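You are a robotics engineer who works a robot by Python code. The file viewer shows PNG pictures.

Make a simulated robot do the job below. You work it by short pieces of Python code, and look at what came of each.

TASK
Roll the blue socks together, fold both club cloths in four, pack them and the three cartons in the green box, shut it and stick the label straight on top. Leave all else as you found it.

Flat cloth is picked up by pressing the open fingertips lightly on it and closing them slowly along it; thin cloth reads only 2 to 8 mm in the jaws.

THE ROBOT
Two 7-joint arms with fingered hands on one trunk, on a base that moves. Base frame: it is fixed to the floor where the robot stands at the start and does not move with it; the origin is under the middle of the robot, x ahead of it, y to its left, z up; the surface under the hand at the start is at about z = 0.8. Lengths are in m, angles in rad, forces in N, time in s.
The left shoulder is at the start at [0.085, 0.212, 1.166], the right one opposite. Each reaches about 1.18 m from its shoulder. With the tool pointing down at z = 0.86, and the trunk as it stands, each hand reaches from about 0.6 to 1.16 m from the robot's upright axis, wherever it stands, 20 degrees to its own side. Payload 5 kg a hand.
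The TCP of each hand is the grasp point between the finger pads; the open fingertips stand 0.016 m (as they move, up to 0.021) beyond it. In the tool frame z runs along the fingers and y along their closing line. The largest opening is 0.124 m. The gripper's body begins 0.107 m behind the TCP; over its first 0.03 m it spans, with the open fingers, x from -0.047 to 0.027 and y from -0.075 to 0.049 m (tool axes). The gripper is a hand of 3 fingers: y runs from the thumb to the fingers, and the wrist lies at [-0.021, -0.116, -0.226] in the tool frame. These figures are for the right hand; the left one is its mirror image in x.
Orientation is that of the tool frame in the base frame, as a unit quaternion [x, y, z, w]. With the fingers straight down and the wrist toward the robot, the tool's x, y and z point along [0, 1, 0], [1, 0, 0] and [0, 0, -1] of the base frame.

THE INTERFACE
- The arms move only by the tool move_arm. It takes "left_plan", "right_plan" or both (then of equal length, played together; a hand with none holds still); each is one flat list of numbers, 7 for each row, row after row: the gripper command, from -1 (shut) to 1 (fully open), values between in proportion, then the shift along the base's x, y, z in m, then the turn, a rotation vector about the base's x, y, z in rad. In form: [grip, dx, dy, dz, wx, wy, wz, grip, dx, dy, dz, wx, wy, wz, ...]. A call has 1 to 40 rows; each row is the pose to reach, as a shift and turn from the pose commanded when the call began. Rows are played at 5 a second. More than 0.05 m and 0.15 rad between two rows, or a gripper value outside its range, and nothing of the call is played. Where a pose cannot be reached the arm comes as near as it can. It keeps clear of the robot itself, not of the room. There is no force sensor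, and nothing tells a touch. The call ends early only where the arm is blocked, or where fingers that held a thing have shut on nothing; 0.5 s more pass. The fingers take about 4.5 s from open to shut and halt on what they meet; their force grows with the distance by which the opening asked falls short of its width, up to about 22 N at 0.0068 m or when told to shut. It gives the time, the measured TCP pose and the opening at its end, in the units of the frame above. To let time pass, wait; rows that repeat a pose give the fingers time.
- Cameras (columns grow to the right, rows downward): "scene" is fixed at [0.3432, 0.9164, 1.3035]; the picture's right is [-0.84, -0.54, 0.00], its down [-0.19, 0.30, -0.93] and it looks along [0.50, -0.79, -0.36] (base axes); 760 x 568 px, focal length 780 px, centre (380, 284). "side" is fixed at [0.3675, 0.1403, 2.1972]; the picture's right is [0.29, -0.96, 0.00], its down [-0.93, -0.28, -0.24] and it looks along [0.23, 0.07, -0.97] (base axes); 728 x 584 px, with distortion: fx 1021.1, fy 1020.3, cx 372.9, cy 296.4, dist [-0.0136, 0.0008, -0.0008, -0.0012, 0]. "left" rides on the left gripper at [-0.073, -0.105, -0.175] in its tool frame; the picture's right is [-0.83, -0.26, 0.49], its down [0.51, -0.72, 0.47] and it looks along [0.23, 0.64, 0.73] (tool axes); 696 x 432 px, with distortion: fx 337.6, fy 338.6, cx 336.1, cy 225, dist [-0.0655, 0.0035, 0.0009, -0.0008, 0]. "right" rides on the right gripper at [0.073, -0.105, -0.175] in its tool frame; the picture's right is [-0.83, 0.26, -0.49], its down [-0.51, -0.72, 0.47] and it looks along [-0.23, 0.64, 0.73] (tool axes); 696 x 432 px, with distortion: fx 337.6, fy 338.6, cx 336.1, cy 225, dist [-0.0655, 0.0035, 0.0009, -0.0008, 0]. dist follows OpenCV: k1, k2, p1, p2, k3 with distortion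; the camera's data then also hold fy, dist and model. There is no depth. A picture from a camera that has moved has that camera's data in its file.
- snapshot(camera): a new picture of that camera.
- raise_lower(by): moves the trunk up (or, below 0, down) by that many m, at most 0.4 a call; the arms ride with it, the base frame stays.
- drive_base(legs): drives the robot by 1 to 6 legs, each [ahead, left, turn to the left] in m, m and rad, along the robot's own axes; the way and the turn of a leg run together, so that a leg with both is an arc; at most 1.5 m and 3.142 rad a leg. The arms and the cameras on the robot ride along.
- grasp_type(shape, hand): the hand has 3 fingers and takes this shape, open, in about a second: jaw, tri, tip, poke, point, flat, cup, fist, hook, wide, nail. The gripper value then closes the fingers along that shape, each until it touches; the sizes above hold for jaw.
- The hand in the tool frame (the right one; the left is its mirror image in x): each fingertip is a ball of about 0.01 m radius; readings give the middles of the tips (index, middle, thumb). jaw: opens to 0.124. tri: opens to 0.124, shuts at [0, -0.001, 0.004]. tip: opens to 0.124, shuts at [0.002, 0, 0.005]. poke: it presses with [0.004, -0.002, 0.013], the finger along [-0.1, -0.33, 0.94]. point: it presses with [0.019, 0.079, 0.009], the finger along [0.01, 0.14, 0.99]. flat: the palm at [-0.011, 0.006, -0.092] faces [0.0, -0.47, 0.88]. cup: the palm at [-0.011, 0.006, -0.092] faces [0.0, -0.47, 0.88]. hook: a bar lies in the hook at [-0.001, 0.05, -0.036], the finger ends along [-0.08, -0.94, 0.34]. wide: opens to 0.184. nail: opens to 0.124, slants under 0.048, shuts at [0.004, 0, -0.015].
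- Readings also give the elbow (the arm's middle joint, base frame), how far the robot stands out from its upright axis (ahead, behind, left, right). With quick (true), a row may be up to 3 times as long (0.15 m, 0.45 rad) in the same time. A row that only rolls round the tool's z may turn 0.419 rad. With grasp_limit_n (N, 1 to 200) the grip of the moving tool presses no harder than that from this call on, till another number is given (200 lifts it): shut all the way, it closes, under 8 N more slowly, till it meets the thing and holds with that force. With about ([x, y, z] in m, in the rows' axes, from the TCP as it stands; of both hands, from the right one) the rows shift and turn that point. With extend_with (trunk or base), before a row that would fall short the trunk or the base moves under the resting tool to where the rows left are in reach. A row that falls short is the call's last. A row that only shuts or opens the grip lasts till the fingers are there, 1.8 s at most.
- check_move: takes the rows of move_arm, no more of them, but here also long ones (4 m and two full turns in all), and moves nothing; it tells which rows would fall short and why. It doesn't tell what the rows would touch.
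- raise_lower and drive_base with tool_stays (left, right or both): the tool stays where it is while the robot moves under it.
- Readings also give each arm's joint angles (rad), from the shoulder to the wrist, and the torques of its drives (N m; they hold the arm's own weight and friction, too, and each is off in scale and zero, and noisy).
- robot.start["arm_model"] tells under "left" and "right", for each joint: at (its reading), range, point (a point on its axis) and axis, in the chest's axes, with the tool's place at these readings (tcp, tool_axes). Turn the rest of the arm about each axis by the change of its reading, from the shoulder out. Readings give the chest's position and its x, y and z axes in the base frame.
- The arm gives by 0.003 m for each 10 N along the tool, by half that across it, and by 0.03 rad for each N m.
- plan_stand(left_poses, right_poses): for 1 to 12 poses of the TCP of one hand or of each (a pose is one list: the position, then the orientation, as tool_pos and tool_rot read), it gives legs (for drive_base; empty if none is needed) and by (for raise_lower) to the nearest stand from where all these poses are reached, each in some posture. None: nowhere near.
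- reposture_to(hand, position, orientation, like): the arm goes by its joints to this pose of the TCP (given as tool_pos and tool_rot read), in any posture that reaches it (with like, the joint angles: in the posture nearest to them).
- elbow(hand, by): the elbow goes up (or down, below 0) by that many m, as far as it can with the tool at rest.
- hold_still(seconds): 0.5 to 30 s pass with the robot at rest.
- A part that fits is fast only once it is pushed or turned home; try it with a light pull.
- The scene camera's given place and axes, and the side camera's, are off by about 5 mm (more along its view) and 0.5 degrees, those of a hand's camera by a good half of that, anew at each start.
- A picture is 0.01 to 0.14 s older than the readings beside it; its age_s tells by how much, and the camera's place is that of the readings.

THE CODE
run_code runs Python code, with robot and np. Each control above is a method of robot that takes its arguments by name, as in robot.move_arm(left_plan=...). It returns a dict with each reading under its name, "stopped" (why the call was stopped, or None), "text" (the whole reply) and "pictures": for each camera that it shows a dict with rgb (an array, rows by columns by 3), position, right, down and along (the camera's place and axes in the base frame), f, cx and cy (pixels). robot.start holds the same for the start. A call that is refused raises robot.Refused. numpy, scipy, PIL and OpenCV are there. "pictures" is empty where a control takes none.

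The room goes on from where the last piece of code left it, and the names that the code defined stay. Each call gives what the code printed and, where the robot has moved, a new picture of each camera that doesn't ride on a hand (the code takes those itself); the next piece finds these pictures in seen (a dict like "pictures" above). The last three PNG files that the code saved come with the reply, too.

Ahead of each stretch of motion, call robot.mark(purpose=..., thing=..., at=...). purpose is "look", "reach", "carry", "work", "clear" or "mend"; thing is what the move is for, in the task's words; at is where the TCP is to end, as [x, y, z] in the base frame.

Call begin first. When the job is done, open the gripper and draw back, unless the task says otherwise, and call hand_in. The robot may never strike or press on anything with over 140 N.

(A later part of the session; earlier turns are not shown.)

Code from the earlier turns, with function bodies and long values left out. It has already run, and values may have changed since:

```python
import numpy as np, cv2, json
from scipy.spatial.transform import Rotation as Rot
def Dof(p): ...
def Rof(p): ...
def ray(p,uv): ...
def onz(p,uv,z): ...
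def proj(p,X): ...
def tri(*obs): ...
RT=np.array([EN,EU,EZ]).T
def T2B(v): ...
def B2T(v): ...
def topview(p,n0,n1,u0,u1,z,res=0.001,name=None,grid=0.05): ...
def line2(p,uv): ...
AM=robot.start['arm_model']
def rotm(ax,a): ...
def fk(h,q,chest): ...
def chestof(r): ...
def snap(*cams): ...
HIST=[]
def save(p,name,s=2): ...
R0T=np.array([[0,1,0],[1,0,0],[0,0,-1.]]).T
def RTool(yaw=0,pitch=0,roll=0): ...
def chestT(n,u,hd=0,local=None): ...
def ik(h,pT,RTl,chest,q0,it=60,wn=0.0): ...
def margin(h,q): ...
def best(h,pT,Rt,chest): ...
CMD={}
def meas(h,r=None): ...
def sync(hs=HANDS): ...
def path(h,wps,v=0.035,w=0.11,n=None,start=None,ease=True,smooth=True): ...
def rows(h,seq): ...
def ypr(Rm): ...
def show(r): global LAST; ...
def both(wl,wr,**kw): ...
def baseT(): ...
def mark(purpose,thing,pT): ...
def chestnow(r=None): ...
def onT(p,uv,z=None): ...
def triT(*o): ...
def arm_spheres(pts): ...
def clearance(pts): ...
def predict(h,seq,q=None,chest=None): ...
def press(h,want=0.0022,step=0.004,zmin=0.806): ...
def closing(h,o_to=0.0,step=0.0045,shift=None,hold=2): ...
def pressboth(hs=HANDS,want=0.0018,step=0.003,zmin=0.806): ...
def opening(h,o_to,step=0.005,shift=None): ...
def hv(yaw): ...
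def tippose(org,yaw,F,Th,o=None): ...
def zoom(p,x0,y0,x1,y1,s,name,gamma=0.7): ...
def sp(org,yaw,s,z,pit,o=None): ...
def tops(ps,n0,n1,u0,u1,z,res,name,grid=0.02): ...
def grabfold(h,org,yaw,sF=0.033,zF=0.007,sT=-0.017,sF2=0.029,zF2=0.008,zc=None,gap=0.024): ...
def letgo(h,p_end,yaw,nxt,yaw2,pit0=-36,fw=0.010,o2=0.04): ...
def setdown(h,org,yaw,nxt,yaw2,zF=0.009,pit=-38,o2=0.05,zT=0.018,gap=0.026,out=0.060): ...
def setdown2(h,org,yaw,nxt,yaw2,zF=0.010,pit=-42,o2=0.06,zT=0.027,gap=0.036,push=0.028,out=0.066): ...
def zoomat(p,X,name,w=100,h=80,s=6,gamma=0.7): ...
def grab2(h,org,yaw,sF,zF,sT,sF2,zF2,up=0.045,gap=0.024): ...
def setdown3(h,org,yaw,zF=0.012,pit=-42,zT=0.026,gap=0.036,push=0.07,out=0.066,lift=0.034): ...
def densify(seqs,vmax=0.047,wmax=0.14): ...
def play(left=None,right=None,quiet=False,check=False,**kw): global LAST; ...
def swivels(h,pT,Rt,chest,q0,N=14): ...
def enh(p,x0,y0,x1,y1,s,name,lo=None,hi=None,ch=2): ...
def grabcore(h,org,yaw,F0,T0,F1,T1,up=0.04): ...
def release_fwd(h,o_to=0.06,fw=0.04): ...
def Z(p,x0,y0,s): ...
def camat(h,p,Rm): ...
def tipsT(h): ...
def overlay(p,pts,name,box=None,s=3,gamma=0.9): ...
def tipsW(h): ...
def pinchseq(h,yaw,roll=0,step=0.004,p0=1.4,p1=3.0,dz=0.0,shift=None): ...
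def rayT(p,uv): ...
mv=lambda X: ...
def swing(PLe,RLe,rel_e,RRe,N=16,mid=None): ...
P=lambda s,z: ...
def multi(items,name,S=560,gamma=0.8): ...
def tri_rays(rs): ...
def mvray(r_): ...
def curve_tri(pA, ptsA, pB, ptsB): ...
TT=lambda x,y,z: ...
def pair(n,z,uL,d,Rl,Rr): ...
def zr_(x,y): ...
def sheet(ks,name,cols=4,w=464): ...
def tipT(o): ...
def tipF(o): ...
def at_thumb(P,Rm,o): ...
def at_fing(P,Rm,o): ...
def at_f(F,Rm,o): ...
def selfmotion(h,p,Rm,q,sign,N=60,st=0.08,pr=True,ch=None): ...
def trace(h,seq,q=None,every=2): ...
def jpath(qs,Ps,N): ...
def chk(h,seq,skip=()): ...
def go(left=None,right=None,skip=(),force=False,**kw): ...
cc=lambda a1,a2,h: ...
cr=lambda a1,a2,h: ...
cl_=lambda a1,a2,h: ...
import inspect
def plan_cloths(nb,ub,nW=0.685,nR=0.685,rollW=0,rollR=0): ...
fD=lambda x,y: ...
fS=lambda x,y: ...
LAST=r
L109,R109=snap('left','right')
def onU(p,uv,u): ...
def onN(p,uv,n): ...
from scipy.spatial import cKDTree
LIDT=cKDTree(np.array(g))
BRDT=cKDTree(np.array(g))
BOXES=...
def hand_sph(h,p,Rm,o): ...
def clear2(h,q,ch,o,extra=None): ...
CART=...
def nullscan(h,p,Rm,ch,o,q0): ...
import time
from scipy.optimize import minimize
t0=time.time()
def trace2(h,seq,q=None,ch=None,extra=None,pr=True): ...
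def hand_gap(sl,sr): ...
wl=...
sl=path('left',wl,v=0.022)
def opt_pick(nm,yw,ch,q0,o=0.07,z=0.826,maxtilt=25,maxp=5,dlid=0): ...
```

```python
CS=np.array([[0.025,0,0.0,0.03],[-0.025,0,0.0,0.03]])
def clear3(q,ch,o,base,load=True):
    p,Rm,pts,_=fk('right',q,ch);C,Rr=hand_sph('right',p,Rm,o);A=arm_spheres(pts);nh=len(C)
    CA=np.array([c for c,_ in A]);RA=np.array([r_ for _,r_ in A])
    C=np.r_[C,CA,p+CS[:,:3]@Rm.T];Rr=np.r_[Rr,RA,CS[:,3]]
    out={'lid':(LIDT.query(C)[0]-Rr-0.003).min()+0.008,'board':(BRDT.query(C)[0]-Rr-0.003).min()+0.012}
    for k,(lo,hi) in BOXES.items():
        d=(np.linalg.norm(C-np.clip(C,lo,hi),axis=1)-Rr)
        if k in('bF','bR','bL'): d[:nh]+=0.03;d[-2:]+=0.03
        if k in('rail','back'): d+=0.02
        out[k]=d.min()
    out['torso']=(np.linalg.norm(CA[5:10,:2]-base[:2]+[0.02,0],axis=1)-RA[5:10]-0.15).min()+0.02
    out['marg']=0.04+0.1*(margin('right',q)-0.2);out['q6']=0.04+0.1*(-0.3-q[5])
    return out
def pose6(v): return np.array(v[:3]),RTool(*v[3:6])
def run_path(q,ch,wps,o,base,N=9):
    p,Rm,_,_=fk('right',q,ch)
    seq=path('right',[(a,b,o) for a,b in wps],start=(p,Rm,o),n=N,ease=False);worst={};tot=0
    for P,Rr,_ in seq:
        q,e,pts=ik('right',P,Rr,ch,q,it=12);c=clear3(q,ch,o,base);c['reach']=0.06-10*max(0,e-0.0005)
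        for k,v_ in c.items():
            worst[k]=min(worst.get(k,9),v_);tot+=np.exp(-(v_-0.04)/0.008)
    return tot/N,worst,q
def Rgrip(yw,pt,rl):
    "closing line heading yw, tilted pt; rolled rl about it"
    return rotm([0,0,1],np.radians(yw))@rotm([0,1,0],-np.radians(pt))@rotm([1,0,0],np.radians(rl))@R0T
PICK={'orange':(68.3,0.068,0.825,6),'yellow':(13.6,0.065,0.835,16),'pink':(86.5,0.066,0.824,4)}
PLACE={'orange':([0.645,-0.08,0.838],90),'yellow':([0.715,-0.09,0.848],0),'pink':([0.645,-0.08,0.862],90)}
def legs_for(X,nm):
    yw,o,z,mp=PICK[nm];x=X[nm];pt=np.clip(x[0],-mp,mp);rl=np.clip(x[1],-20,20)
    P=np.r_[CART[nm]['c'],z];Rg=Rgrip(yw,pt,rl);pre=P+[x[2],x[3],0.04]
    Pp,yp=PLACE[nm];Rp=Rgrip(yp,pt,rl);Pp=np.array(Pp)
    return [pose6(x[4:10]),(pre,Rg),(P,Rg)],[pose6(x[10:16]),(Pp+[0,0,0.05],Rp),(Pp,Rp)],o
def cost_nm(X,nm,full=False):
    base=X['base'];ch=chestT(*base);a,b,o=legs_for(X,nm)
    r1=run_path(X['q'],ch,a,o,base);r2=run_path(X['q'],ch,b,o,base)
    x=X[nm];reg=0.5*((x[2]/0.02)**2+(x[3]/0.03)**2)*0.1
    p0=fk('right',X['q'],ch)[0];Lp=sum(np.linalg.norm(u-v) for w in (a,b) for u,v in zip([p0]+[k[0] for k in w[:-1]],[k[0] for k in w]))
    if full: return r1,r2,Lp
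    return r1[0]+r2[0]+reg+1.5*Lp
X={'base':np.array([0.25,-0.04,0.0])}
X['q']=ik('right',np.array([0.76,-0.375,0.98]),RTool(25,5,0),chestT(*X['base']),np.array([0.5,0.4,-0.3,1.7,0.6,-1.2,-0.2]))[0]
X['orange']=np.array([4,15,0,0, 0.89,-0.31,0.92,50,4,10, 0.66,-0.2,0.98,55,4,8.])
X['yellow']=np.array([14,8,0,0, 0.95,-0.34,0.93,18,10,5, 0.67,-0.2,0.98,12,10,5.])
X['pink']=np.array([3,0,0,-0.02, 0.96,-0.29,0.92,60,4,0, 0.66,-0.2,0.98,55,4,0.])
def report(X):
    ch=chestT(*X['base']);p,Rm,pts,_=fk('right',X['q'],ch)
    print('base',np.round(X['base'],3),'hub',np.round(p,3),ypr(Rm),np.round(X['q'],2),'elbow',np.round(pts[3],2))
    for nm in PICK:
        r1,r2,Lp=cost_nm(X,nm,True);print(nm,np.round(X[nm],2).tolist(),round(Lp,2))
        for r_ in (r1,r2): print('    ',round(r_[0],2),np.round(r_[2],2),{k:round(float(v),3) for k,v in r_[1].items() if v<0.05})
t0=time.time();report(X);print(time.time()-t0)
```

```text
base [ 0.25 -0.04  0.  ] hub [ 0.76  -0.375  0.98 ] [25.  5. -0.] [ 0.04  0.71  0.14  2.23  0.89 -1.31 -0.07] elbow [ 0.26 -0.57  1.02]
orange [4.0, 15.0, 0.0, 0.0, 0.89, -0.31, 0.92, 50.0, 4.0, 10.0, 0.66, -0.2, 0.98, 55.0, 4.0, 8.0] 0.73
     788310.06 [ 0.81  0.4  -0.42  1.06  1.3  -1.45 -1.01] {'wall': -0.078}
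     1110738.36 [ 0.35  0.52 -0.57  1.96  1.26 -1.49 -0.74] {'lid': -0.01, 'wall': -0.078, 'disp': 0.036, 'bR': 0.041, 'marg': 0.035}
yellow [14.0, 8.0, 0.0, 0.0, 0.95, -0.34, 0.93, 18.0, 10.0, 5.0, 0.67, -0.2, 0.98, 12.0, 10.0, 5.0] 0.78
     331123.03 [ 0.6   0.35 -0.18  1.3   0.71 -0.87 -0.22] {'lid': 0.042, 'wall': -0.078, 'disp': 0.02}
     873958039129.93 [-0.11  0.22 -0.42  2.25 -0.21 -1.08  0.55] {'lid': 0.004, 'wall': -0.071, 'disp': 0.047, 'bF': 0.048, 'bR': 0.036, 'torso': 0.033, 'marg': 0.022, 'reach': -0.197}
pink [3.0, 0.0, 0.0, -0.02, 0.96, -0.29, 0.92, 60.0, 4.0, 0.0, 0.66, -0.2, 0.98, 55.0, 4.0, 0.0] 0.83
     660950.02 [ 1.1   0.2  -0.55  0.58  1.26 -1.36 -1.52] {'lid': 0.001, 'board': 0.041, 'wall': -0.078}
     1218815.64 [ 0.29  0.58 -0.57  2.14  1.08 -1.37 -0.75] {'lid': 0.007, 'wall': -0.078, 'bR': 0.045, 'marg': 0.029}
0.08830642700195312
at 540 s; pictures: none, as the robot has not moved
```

```python
import copy
def pen(v): 
    d=(0.05-v)/0.01
    return d*d if d>0 else 0.0
def run_path(q,ch,wps,o,base,N=9):
    p,Rm,_,_=fk('right',q,ch)
    seq=[(p,Rm,o)]+path('right',[(a,b,o) for a,b in wps],start=(p,Rm,o),n=N,ease=False);worst={};tot=0
    for P,Rr,_ in seq:
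        q,e,pts=ik('right',P,Rr,ch,q,it=12);c=clear3(q,ch,o,base);c['reach']=0.05-2*max(0,e-0.0005)
        for k,v_ in c.items():
            worst[k]=min(worst.get(k,9),v_);tot+=pen(v_)
    return 0.3*tot/N+sum(pen(v) for v in worst.values()),worst,q
rng=np.random.default_rng(0)
SIG=np.array([2,4,0.005,0.005, 0.02,0.02,0.02,8,5,6, 0.02,0.02,0.015,8,5,6])
def es(X,T=50,sc=1.0,bounds=((0.12,0.26),(-0.16,0.12),(-25,30))):
    t0=time.time();C={nm:cost_nm(X,nm) for nm in PICK};it=0
    while time.time()-t0<T:
        it+=1;Y=copy.deepcopy(X);s=sc*10**rng.uniform(-0.8,0.3)
        if it%3==0:
            ch0=chestT(*X['base']);p,Rm,_,_=fk('right',X['q'],ch0)
            m=rng.random()
            if m<0.4:
                Y['base']=np.clip(X['base']+s*rng.normal(size=3)*[0.02,0.03,5],[b[0] for b in bounds],[b[1] for b in bounds])
                Y['q']=ik('right',p,Rm,chestT(*Y['base']),X['q']+s*rng.normal(size=7)*0.05)[0]
            elif m<0.7: Y['q']=ik('right',p,Rm,ch0,X['q']+s*rng.normal(size=7)*0.2)[0]
            else: Y['q']=ik('right',p+s*rng.normal(size=3)*[0.01,0.02,0.03],Rot.from_rotvec(s*rng.normal(size=3)*0.15).as_matrix()@Rm,ch0,X['q'])[0]
            ph=fk('right',Y['q'],chestT(*Y['base']))[0]
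            if not 0.70<ph[0]<0.84: continue
            D={nm:cost_nm(Y,nm) for nm in PICK}
            if sum(D.values())<sum(C.values()): X,C=Y,D
        else:
            nm=list(PICK)[rng.integers(3)];Y[nm]=X[nm]+s*SIG*rng.normal(size=16)*(rng.random(16)<0.35)
            Y[nm][0]=np.clip(Y[nm][0],-PICK[nm][3],PICK[nm][3]);Y[nm][1]=np.clip(Y[nm][1],-20,20)
            d=cost_nm(Y,nm)
            if d<C[nm]: X=Y;C[nm]=d
    print(it,{k:round(v,1) for k,v in C.items()});return X
X['base']=np.array([0.2,-0.0,0.0])
X['q']=ik('right',np.array([0.80,-0.35,0.98]),RTool(25,10,0),chestT(*X['base']),np.array([0.3,0.5,0.0,1.7,0.8,-1.0,-0.2]))[0]
X=es(X,55,1.5);report(X)
```

```text
1413 {'orange': np.float64(16.6), 'yellow': np.float64(33.3), 'pink': np.float64(32.6)}
base [0.184 0.048 5.133] hub [ 0.793 -0.364  0.928] [ 9.8 18.2  3.1] [ 0.03  0.39  0.43  2.01  0.75 -1.11 -0.26] elbow [ 0.21 -0.36  0.94]
orange [6.0, -20.0, 0.0, -0.01, 0.89, -0.35, 0.87, 47.86, -3.34, -35.42, 0.57, -0.24, 1.02, 47.38, 21.88, 13.5] 0.84
     10.53 [ 0.56  0.55 -0.22  1.34  1.14 -1.04 -1.26] {'lid': 0.021, 'wall': 0.04}
     4.8 [-0.04  0.54 -0.14  2.14  1.05 -1.19 -1.22] {'lid': 0.043, 'bF': 0.049, 'bR': 0.038, 'marg': 0.034}
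yellow [12.26, 20.0, -0.01, -0.0, 0.9, -0.29, 0.93, 39.42, 25.78, -2.2, 0.65, -0.22, 1.01, 26.99, 16.98, 41.7] 0.8
     1.63 [ 0.8   0.41  0.04  0.84  1.06 -0.97 -0.62] {'lid': 0.038}
     30.43 [-0.11  0.06  0.09  2.17  0.37 -1.04  0.1 ] {'lid': 0.001, 'bF': 0.037, 'bR': 0.037, 'torso': 0.045, 'marg': 0.042}
pink [-2.14, -6.2, 0.0, -0.04, 0.99, -0.29, 1.0, 4.19, -25.02, 20.75, 0.67, -0.33, 1.01, 3.11, 0.91, 19.08] 0.93
     30.52 [ 1.3   0.22 -0.26  0.1   0.98 -1.26 -1.86] {'lid': 0.008, 'board': 0.027, 'marg': 0.026, 'reach': 0.045}
     0.62 [ 0.16  0.57 -0.24  2.12  1.04 -1.49 -0.96] {'lid': 0.049, 'bR': 0.049, 'marg': 0.043}
at 540 s; pictures: none, as the robot has not moved
```

```python
PLACE={'orange':([0.63,-0.08,0.838],90),'yellow':([0.70,-0.09,0.848],0),'pink':([0.63,-0.08,0.862],90)}
def cost_nm(X,nm,full=False):
    base=X['base'];ch=chestT(*base);a,b,o=legs_for(X,nm)
    r1=run_path(X['q'],ch,a,o,base);r2=run_path(X['q'],ch,b,o,base)
    x=X[nm];reg=0.5*((x[2]/0.02)**2+(x[3]/0.03)**2)*0.1
    p0,R0_,_,_=fk('right',X['q'],ch);Lp=sum(np.linalg.norm(u-v) for w in (a,b) for u,v in zip([p0]+[k[0] for k in w[:-1]],[k[0] for k in w]))
    Lr=sum(np.arccos(np.clip((np.trace(u@v.T)-1)/2,-1,1)) for w in (a,b) for u,v in zip([R0_]+[k[1] for k in w[:-1]],[k[1] for k in w]))
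    if full: return r1,r2,Lp
    return r1[0]+r2[0]+reg+3*Lp+1.0*Lr
X={'base':np.array([0.25,0.03,0.0])}
X['q']=ik('right',np.array([0.80,-0.36,0.97]),RTool(25,5,0),chestT(*X['base']),np.array([0.03,0.39,0.43,2.01,0.75,-1.11,-0.26]))[0]
X['orange']=np.array([4,12,0,0, 0.90,-0.32,0.92,45,4,8, 0.63,-0.25,0.98,45,4,8.])
X['yellow']=np.array([14,8,0,0, 0.95,-0.34,0.93,18,10,5, 0.64,-0.25,0.98,15,10,5.])
X['pink']=np.array([3,0,0,-0.02, 0.98,-0.30,0.92,55,4,0, 0.63,-0.25,0.98,45,4,0.])
X=es(X,110,1.0,bounds=((0.22,0.27),(-0.16,0.15),(-25,30)));report(X)
```

```text
2905 {'orange': np.float64(13.1), 'yellow': np.float64(24.8), 'pink': np.float64(28.5)}
base [ 0.235  0.028 -1.293] hub [ 0.785 -0.387  0.96 ] [ 6.  13.1 -1.1] [ 0.07  0.41  0.31  2.14  0.61 -1.28 -0.14] elbow [ 0.24 -0.39  0.94]
orange [5.97, -4.75, 0.01, -0.0, 0.94, -0.29, 0.92, 43.88, 31.04, -16.82, 0.66, -0.28, 0.99, 34.44, 30.15, 12.56] 0.76
     3.94 [ 0.69  0.49 -0.37  1.25  1.23 -1.24 -1.16] {'lid': 0.031, 'wall': 0.046, 'disp': 0.049}
     3.8 [ 0.1   0.55 -0.33  2.13  1.12 -1.38 -1.03] {'lid': 0.049, 'wall': 0.047, 'disp': 0.044, 'bF': 0.044, 'bR': 0.038, 'marg': 0.039}
yellow [10.3, 20.0, -0.01, -0.01, 1.05, -0.33, 0.91, 40.28, 10.98, -4.39, 0.66, -0.23, 1.04, 38.52, 7.14, 25.62] 0.83
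     0.8 [ 0.75  0.32 -0.01  1.    0.96 -1.03 -0.51] {'lid': 0.041, 'wall': 0.05, 'disp': 0.049, 'rail': 0.049}
     18.89 [-0.18  0.07 -0.05  2.24  0.31 -1.07  0.14] {'lid': 0.014, 'wall': 0.049, 'bF': 0.043, 'bR': 0.042, 'torso': 0.048, 'marg': 0.034}
pink [1.67, 0.22, 0.01, -0.04, 1.01, -0.29, 0.92, 48.38, 8.73, 3.18, 0.65, -0.26, 0.99, 40.59, 19.37, 17.8] 0.86
     21.19 [ 1.3   0.11 -0.42  0.09  1.14 -1.35 -1.81] {'lid': 0.015, 'board': 0.037, 'wall': 0.049, 'marg': 0.025, 'reach': 0.044}
     1.51 [ 0.19  0.54 -0.36  2.14  1.11 -1.52 -0.9 ] {'lid': 0.045, 'wall': 0.047, 'bF': 0.044, 'bR': 0.046, 'marg': 0.043}
at 540 s; pictures: none, as the robot has not moved
```

```python
PICK_ALL=dict(PICK);PICK={k:PICK_ALL[k] for k in ('orange','yellow')}
PLACE={'orange':([0.625,-0.08,0.838],90),'yellow':([0.685,-0.08,0.848],90),'pink':([0.63,-0.08,0.862],90)}
src=inspect.getsource(es).replace('rng.integers(3)','rng.integers(len(PICK))');exec(src)
X1={'base':np.array([0.19,0.02,0.0])}
X1['q']=ik('right',np.array([0.80,-0.37,0.97]),RTool(20,8,0),chestT(*X1['base']),np.array([0.03,0.39,0.43,2.01,0.75,-1.11,-0.26]))[0]
X1['orange']=np.array([5,10,0,0, 0.90,-0.32,0.92,42,8,4, 0.65,-0.26,0.99,40,10,5.])
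X1['yellow']=np.array([8,0,0,0, 0.95,-0.34,0.93,18,10,0, 0.65,-0.26,0.99,40,10,5.])
X1=es(X1,100,1.0,bounds=((0.10,0.26),(-0.16,0.15),(-25,30)));report(X1)
```

```text
3361 {'orange': np.float64(12.4), 'yellow': np.float64(19.4)}
base [ 0.178  0.078 30.   ] hub [ 0.779 -0.377  0.949] [-1.8  3.3 10.7] [-0.39  0.44  1.02  2.06  0.9  -1.28  0.08] elbow [ 0.24 -0.4   1.  ]
orange [6.0, 5.39, -0.0, -0.02, 0.88, -0.3, 0.86, 35.54, 19.56, -4.97, 0.65, -0.25, 0.99, 30.68, 35.49, 31.57] 0.74
     3.35 [ 0.2   0.87  0.21  1.18  1.55 -1.3  -1.19] {'lid': 0.032, 'wall': 0.048, 'disp': 0.048}
     3.29 [-0.36  0.5   0.43  2.12  1.34 -1.47 -1.05] {'lid': 0.046, 'wall': 0.047, 'bF': 0.039, 'bR': 0.038, 'marg': 0.046}
yellow [5.0, -6.83, 0.02, -0.0, 1.09, -0.21, 1.11, -13.1, -7.51, -17.1, 0.66, -0.25, 0.98, 36.53, 27.46, 21.87] 1.1
     9.3 [ 0.15  1.06 -0.06  1.33  0.82 -0.7   0.2 ] {'lid': 0.026, 'wall': 0.036, 'rail': 0.042, 'back': 0.049, 'marg': 0.047}
     3.79 [-0.35  0.54  0.42  2.13  1.26 -1.32 -1.13] {'lid': 0.035, 'disp': 0.05, 'bR': 0.04, 'marg': 0.046}
at 540 s; pictures: none, as the robot has not moved
```

```python
LID0=LIDT.data.copy();BOX0=copy.deepcopy(BOXES);PLACE0=copy.deepcopy(PLACE)
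def set_box(du):
    global LIDT
    LIDT=cKDTree(LID0+[0,du,0])
    for k in ('bF','bR','bL'): BOXES[k]=(np.array(BOX0[k][0])+[0,du,0],np.array(BOX0[k][1])+[0,du,0])
    for k in PLACE: PLACE[k]=(np.array(PLACE0[k][0])+[0,du,0],PLACE0[k][1])
set_box(0.22);PICK=dict(PICK_ALL)
X2={'base':np.array([0.22,0.10,0.0])}
X2['q']=ik('right',np.array([0.78,-0.16,0.98]),RTool(60,0,0),chestT(*X2['base']),np.array([0.8,0.6,-1.0,1.6,1.5,-1.2,-0.8]))[0]
X2['orange']=np.array([0,0,0,0, 0.90,-0.21,0.92,65,0,0, 0.64,0.02,0.99,75,0,0.])
X2['yellow']=np.array([5,0,0,0, 0.95,-0.25,0.93,35,0,0, 0.64,0.02,0.99,75,0,0.])
X2['pink']=np.array([2,0,0,-0.02, 0.95,-0.22,0.92,70,0,0, 0.64,0.02,0.99,75,0,0.])
X2=es(X2,60,1.0,bounds=((0.10,0.26),(-0.16,0.3),(-25,30)));report(X2)
set_box(0.0)
```

```text
1476 {'orange': np.float64(5.2), 'yellow': np.float64(5.2), 'pink': np.float64(7.8)}
base [ 0.26   0.142 -5.74 ] hub [ 0.755 -0.21   0.952] [63.6  6.7  9.2] [ 0.34  0.82 -0.15  1.84  1.54 -1.44 -0.79] elbow [ 0.31 -0.42  1.06]
orange [-4.85, 1.78, -0.01, -0.01, 0.88, -0.24, 0.88, 63.54, -0.27, 5.03, 0.62, 0.01, 1.01, 75.83, 24.83, 31.98] 0.77
     0.0 [ 0.85  0.52 -0.49  1.07  1.22 -1.41 -1.19] {}
     1.32 [ 0.43  0.49 -0.85  2.1   0.93 -1.44 -0.61] {'bF': 0.039, 'bR': 0.048}
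yellow [-0.01, -10.1, -0.01, -0.01, 0.93, -0.21, 0.91, 16.9, 0.75, -4.88, 0.64, 0.05, 0.98, 83.37, 11.41, 10.53] 0.87
     0.09 [ 0.81  0.46 -0.41  1.11  0.6  -0.98 -0.27] {'rail': 0.047}
     0.74 [ 0.4   0.48 -0.77  2.09  0.87 -1.31 -0.78] {'lid': 0.042, 'bR': 0.047, 'marg': 0.048}
pink [-1.74, -3.57, 0.0, -0.03, 0.9, -0.21, 0.85, 65.35, 2.93, 11.69, 0.65, -0.03, 0.99, 106.54, 0.7, -0.43] 0.86
     2.86 [ 1.22  0.22 -0.59  0.32  1.26 -1.39 -1.8 ] {'board': 0.034, 'marg': 0.049}
     0.63 [ 0.37  0.48 -0.77  2.17  0.89 -1.43 -0.68] {'bF': 0.044, 'bR': 0.049, 'marg': 0.045}
at 540 s; pictures: none, as the robot has not moved
```

```python
ch=chestnow()
up=path('right',[([0.67,-0.03,0.985],RTool(80,-3,-2),0.07)],v=0.025)
t=trace2('right',up);qa=t['q']
def jline(qa,qb,o=0.07,h='right',ch=None):
    ch=ch or chestnow();worst={};P=[]
    for s in np.linspace(0,1,21):
        q=qa+(qb-qa)*s;P.append(fk(h,q,ch)[0])
        for k,v_ in clear2(h,q,ch,o).items(): worst[k]=min(worst.get(k,9),v_)
    print('   ',{k:round(float(v),3) for k,v in worst.items() if v<0.09},np.round(P[5],2),np.round(P[10],2),np.round(P[15],2))
W=np.array([0.62,-0.28,1.02]);RW=RTool(15,5,0)
q,e,pts=ik('right',W,RW,ch,np.array([0.3,0.6,-0.2,1.7,0.8,-1.1,-0.2]))
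for qq,el in selfmotion('right',W,RW,q,-1,N=8,st=0.15,pr=False)[::-2]+[(q,pts[3])]+selfmotion('right',W,RW,q,1,N=6,st=0.15,pr=False)[1::2]:
    print(np.round(qq,2),np.round(el,2));jline(qa,qq)
```

```text
right q [ 1.56  0.86 -1.69  1.58  1.9  -0.88 -0.87] elbow [ 0.32 -0.39  1.32] err 0.0003 margin 0.82 q6max -0.88 {'lid': 0.021, 'bL': 0.054}
[ 0.55  0.16  0.5   1.89  0.45 -1.76 -0.58] [ 0.2  -0.15  0.96]
    {'lid': -0.014, 'wall': 0.082, 'table': 0.078} [0.7  0.1  1.08] [0.73 0.09 1.18] [ 0.74 -0.06  1.17]
[ 0.48  0.31  0.38  1.89  0.58 -1.67 -0.43] [ 0.17 -0.21  0.96]
    {'lid': 0.001, 'wall': 0.082, 'table': 0.081} [0.68 0.08 1.06] [0.71 0.07 1.13] [ 0.72 -0.06  1.13]
[ 0.42  0.47  0.27  1.89  0.71 -1.56 -0.28] [ 0.14 -0.28  0.98]
    {'lid': 0.018, 'wall': 0.082, 'bL': 0.088} [0.67 0.06 1.04] [0.69 0.05 1.08] [ 0.7  -0.08  1.08]
[ 0.38  0.64  0.15  1.89  0.82 -1.43 -0.15] [ 0.11 -0.34  1.01]
    {'lid': 0.033, 'wall': 0.082, 'bL': 0.086} [0.67 0.04 1.02] [0.68 0.02 1.05] [ 0.68 -0.09  1.05]
[ 0.35  0.81  0.03  1.89  0.91 -1.29 -0.03] [ 0.09 -0.4   1.06]
    {'lid': 0.041, 'wall': 0.075, 'bR': 0.085, 'bL': 0.088} [0.66 0.01 1.  ] [ 0.66 -0.02  1.02] [ 0.66 -0.12  1.02]
[ 0.37  0.98 -0.11  1.89  0.99 -1.14  0.08] [ 0.08 -0.45  1.12]
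    {'lid': 0.041, 'wall': 0.028, 'bF': 0.08, 'bR': 0.065} [ 0.66 -0.01  0.99] [ 0.65 -0.06  0.99] [ 0.65 -0.15  1.  ]
[ 0.43  1.13 -0.29  1.89  1.05 -1.    0.18] [ 0.08 -0.48  1.18]
    {'lid': 0.041, 'wall': -0.006, 'bF': 0.063, 'bR': 0.049} [ 0.65 -0.04  0.98] [ 0.64 -0.09  0.98] [ 0.64 -0.17  0.99]
[ 0.55  1.24 -0.49  1.89  1.09 -0.89  0.26] [ 0.08 -0.5   1.23]
    {'lid': 0.041, 'wall': -0.024, 'disp': 0.082, 'bF': 0.055, 'bR': 0.04} [ 0.65 -0.06  0.97] [ 0.64 -0.11  0.97] [ 0.63 -0.19  0.98]
at 540 s; pictures: none, as the robot has not moved
```

```python
up=path('right',[([0.67,-0.02,0.95],RTool(86,-6,-2),0.06),([0.635,-0.07,0.99],RTool(75,0,0),0.07)],v=0.028)
t=trace2('right',up);qa=t['q']
qW=ik('right',W,RW,ch,np.array([0.41,0.50,0.25,1.89,0.73,-1.54,-0.26]))[0];print(qW);jline(qa,qW)
def quatB(Rm): return [float(x) for x in Rot.from_matrix(RT@Rm).as_quat()]
def repost(h,P,Rm,like):
    global LAST
    r=robot.reposture_to(hand=h,position=[float(x) for x in T2B(P)],orientation=quatB(Rm),like=[float(x) for x in like]);LAST=r;sync((h,));show(r);print(r['text'].split('\n')[0:2]);return r
mark('clear','white club cloth',W)
r=go(right=up,quiet=True)
r=repost('right',W,RW,qW)
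R112,D112=snap('right','side')
zoom(D112,280,200,560,430,4,'b.png',0.8)
```

```text
right q [ 1.54  0.99 -1.68  1.67  1.93 -0.84 -0.84] elbow [ 0.27 -0.44  1.32] err 0.0002 margin 0.82 q6max -0.84 {'lid': 0.02, 'wall': 0.041, 'bL': 0.055}
[ 0.4088  0.4987  0.2489  1.8927  0.7283 -1.5386 -0.2596]
    {'lid': 0.026, 'wall': 0.041, 'bF': 0.082, 'bR': 0.076} [0.65 0.02 1.04] [0.68 0.02 1.08] [ 0.69 -0.09  1.09]
  right q [ 1.54  0.99 -1.68  1.67  1.93 -0.84 -0.84] elbow [ 0.27 -0.44  1.32] err 0.0002 margin 0.82 q6max -0.84 {'lid': 0.021, 'flap': 0.021, 'wall': 0.041}
stopped: None clock 546.4
left [0.6753 0.3564 1.0206] ypr [-90.7  -0.   -0.1] err mm [ 0.1  0.8 -0.4] open 0.0 elbow [0.315 0.694 1.241] 
   q [1.274, 0.817, -1.18, 1.478, 1.829, -1.262, -1.059] tq [39.87, 7.58, 11.21, 3.31, 1.27, 0.97, -0.11]
right [ 0.6203 -0.2795  1.0199] ypr [15.2  5.  -0.1] err mm [0. 0. 0.] open 0.0681 elbow [ 0.093 -0.401  1.061] 
   q [0.354, 0.806, 0.03, 1.892, 0.915, -1.292, -0.031] tq [24.13, 26.59, 10.01, 12.9, 0.06, 0.95, -0.65]
['clock: 546.4', 'left_tool_pos: [0.5488, 0.5309, 1.0206]']
at 547 s; pictures: scene, side, b.png
```

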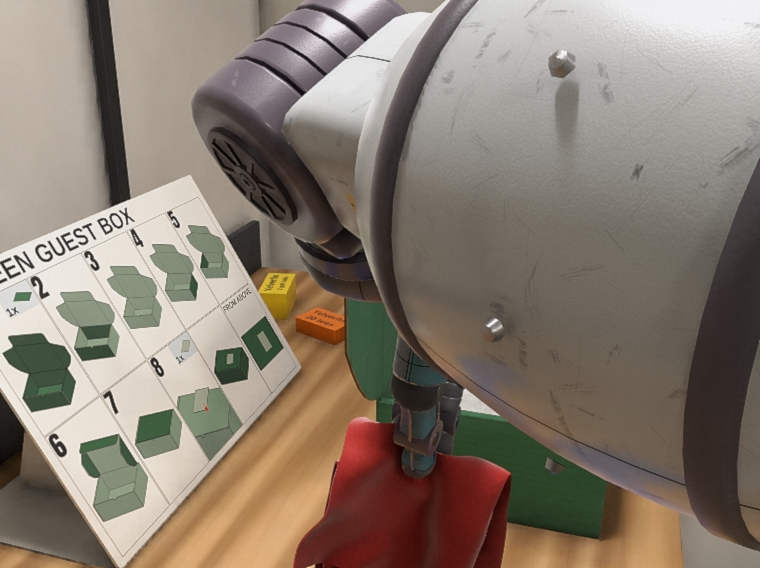

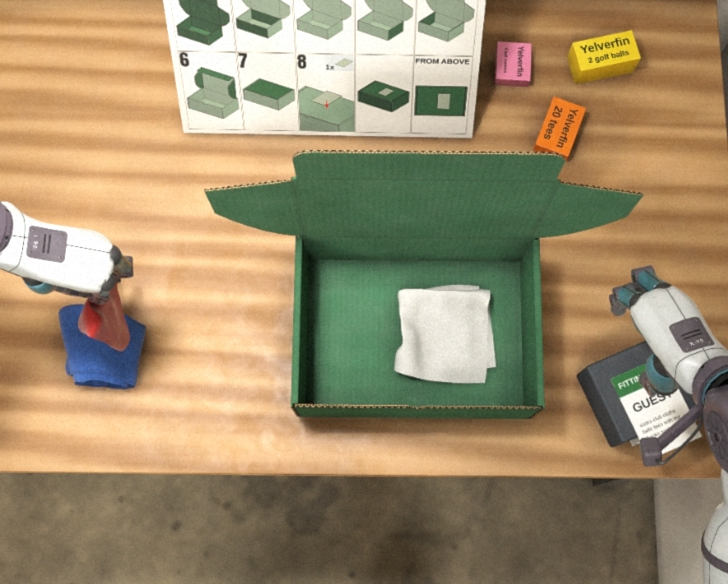

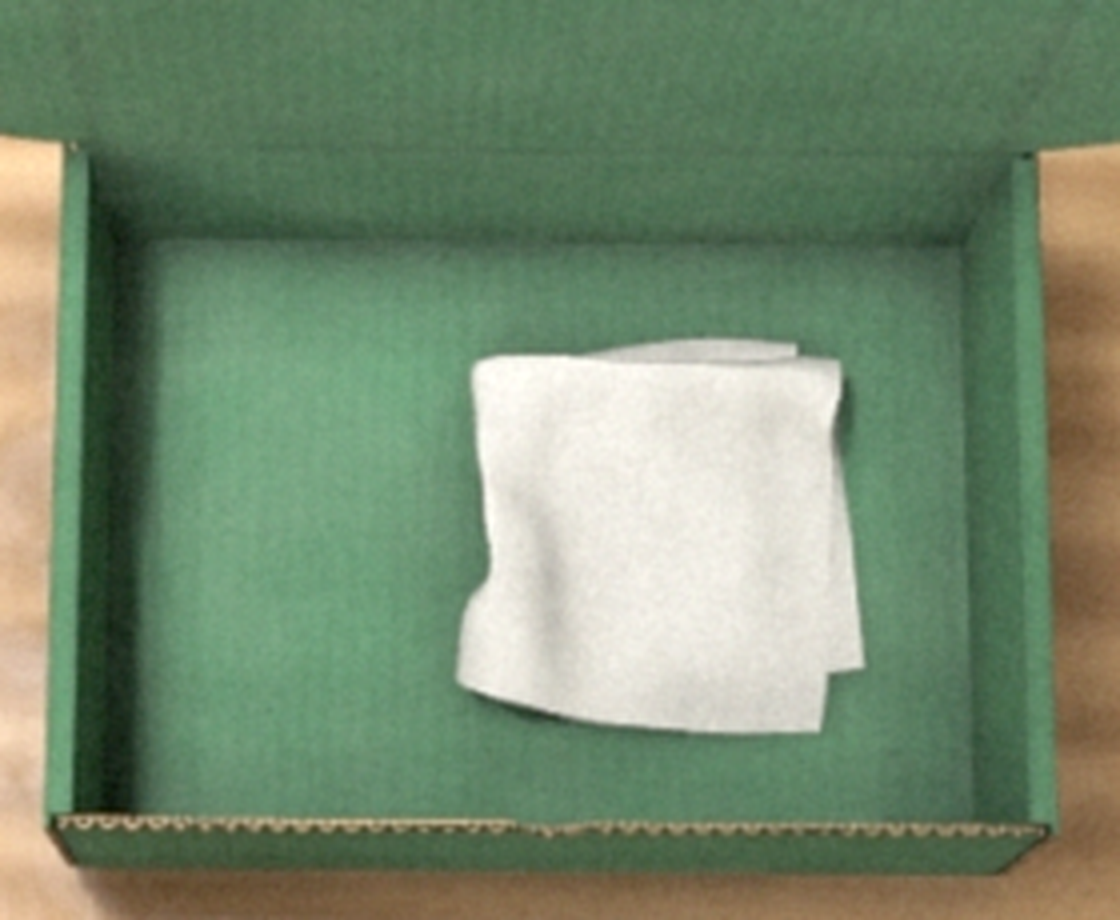

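```python
mark('carry','red club cloth',[0.675,-0.03,0.848])
wl=[([0.675,0.25,1.062],RTool(-90,0,2),0),([0.675,0.11,1.068],RTool(-90,0,2),0),([0.675,0.058,1.03],RTool(-90,0,2),0),([0.675,0.07,0.975],RTool(-90,-5,2),0),([0.675,0.079,0.917],RTool(-90,-14,2),0),([0.675,0.03,0.874],RTool(-90,-20,2),0),([0.675,-0.028,0.846],RTool(-90,-20,2),0)]
sl=path('left',wl,v=0.021);_=trace2('left',sl);print(len(sl),hand_gap(sl,[CMD['right']]*len(sl)))
r=go(left=sl)
L113,D113=snap('left','side')
save(L113,'a.png',1.6);zoom(D113,280,200,560,430,4,'b.png',0.8)
```

```text
left q [ 1.31  0.05 -1.53  1.03  1.35 -1.12 -0.6 ] elbow [0.43 0.35 1.19] err 0.0003 margin 0.45 q6max -1.11 {'lid': 0.018, 'bR': 0.056, 'bL': 0.016}
33 0.154
  left q [ 1.31  0.05 -1.53  1.03  1.35 -1.12 -0.6 ] elbow [0.43 0.35 1.19] err 0.0003 margin 0.45 q6max -1.11 {'lid': 0.019, 'flap': 0.019}
stopped: None clock 554.6
left [ 0.6747 -0.0269  0.8458] ypr [-90.1 -19.7   2.1] err mm [-0.3  1.1 -0.2] open 0.0 elbow [0.431 0.356 1.188] 
   q [1.304, 0.051, -1.522, 1.038, 1.349, -1.121, -0.607] tq [43.9, -1.94, 7.83, 4.21, 0.49, 1.14, -0.13]
right [ 0.6201 -0.2791  1.0199] ypr [15.2  5.  -0.1] err mm [-0.2  0.4  0. ] open 0.0681 elbow [ 0.093 -0.401  1.061] 
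   q [0.356, 0.808, 0.03, 1.892, 0.915, -1.292, -0.031] tq [22.75, 26.19, 10.48, 13.26, -0.05, 0.95, -0.65]
at 555 s; pictures: scene, side, a.png, b.png
```

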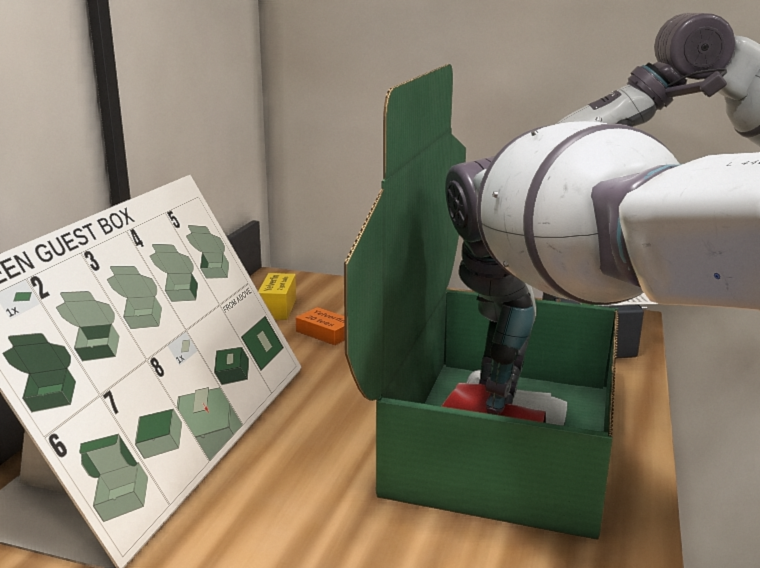

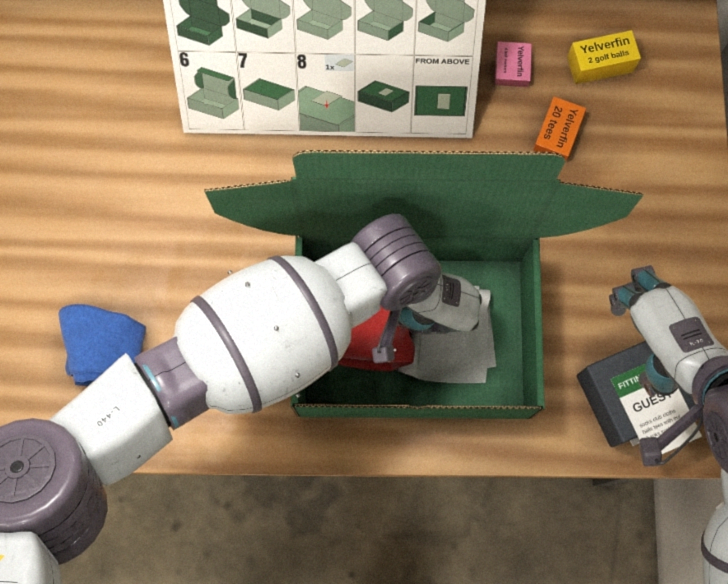

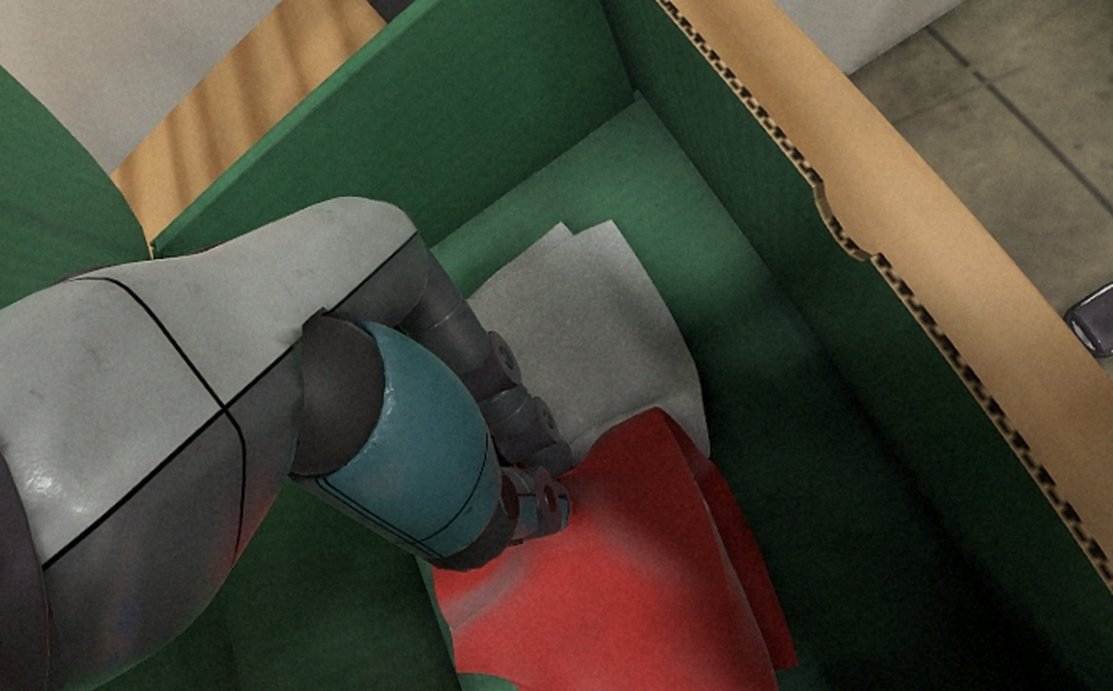

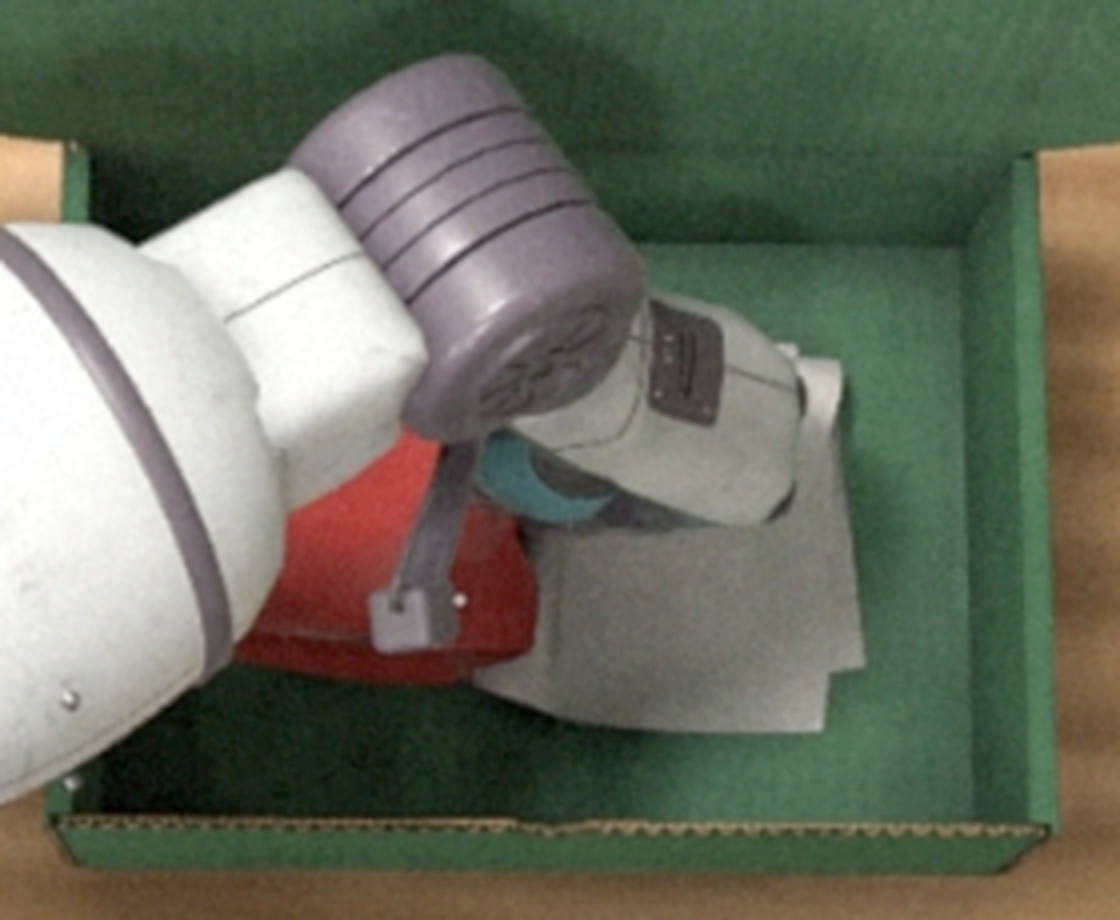

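```python
tops([L113],0.56,0.79,-0.17,0.13,0.815,0.0004,'a.png')
zoom(L113,250,220,520,432,4,'b.png',0.55)
zoom(seen['scene'],430,350,590,440,7,'c.png',0.7)
```

```text
at 555 s; pictures: a.png, b.png, c.png
```

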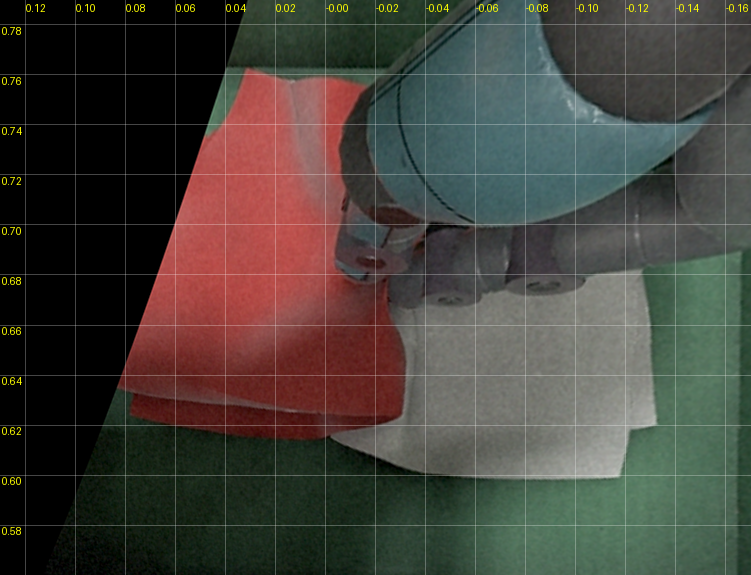

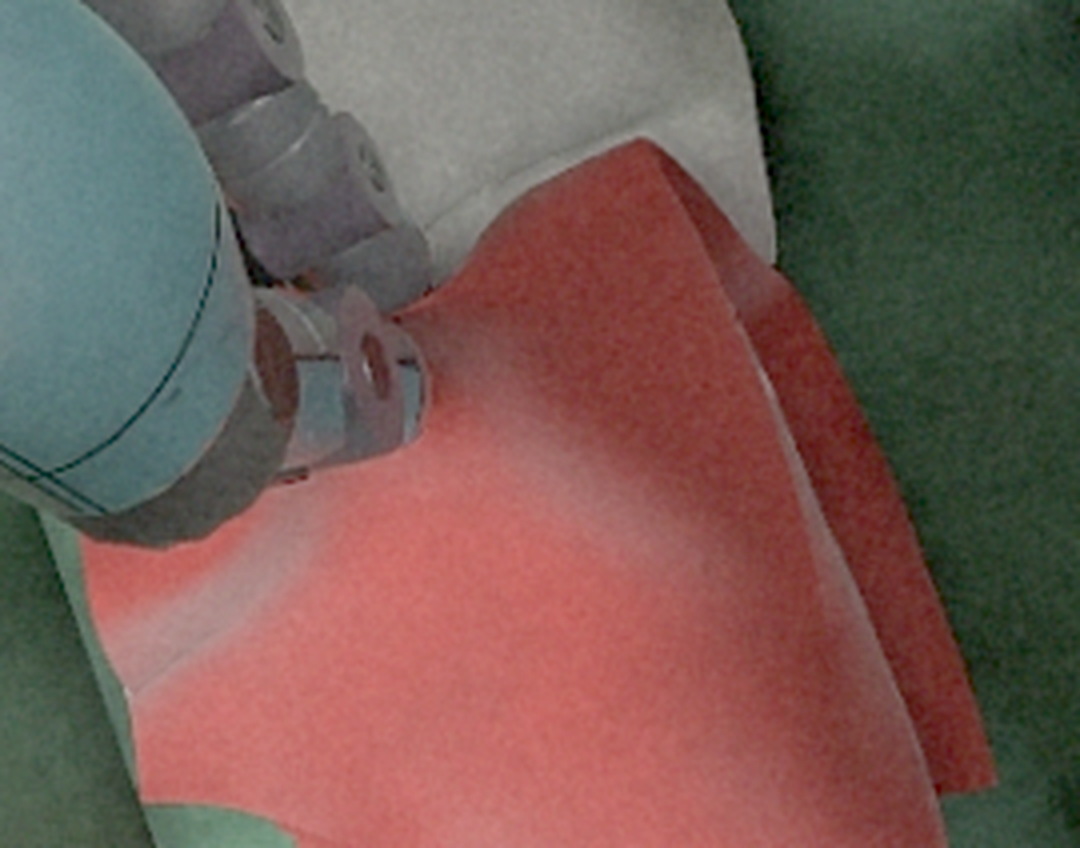

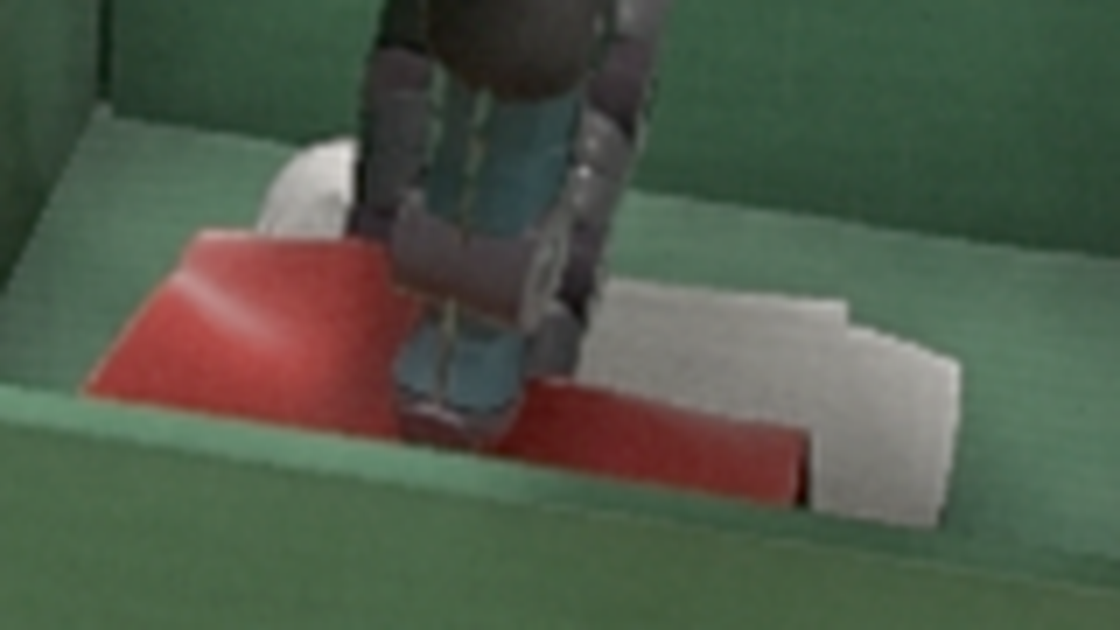

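```python
R113=snap('right');save(R113,'a.png',1.6)
multi([(L109,(250,240,480,432)),(R109,(290,60,430,190))],'b.png',750,0.6)
S109=[p for c,k,p in HIST if k=='scene'][-1]
print([ (round(c,1),k) for c,k,p in HIST[-14:]])
```

```text
[(520.4, 'side'), (520.4, 'left'), (520.4, 'right'), (530.2, 'left'), (530.2, 'right'), (536.5, 'right'), (536.5, 'side'), (538.9, 'right'), (538.9, 'side'), (546.4, 'right'), (546.4, 'side'), (554.6, 'left'), (554.6, 'side'), (554.6, 'right')]
at 555 s; pictures: a.png, b.png
```

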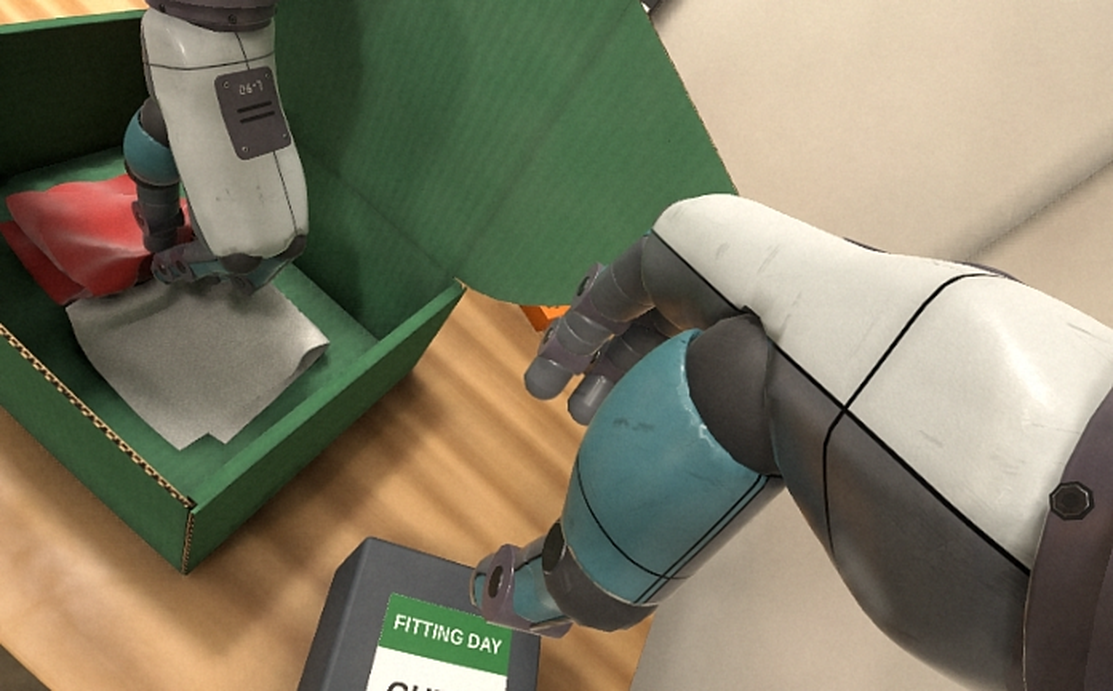

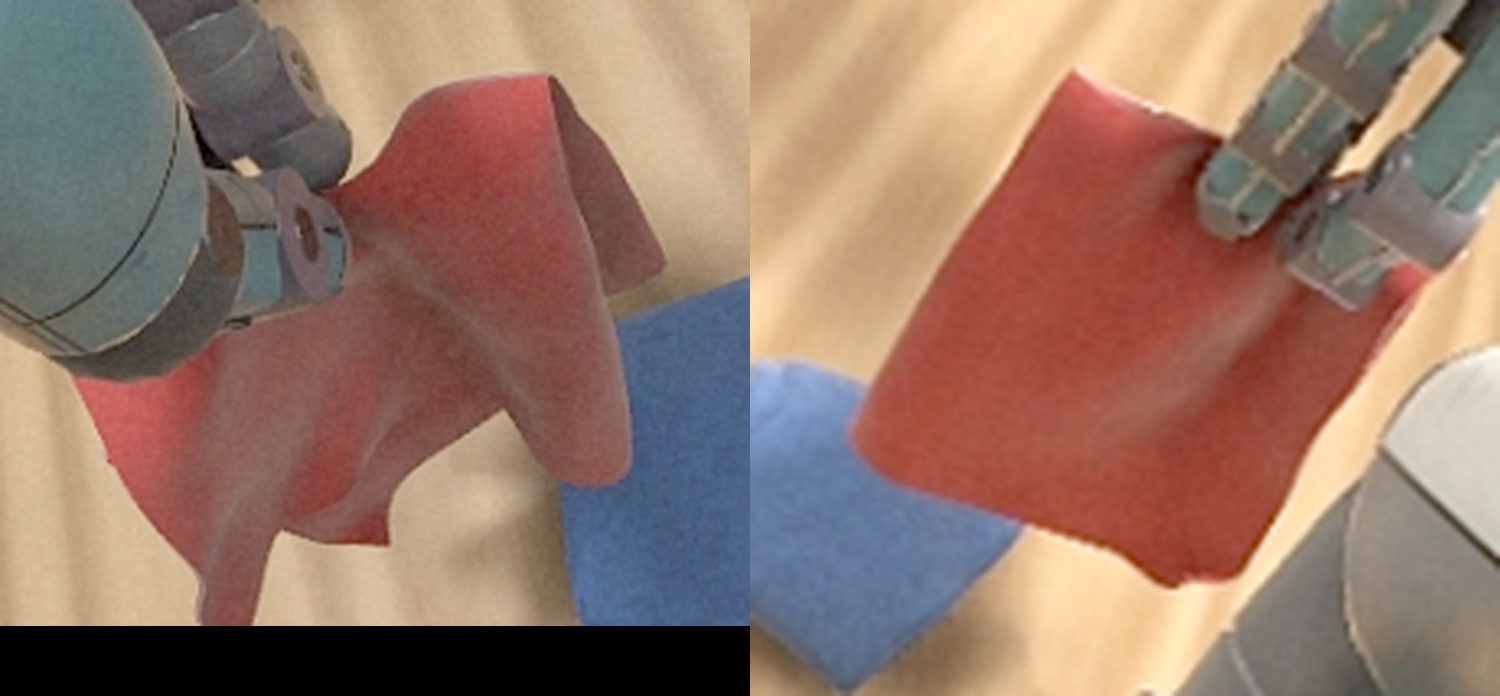

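```python
zoom(R113,0,80,150,210,7,'a.png',0.6)
tops([R113],0.56,0.79,-0.17,0.15,0.815,0.0004,'b.png')
```

```text
at 555 s; pictures: a.png, _t.png, b.png
```

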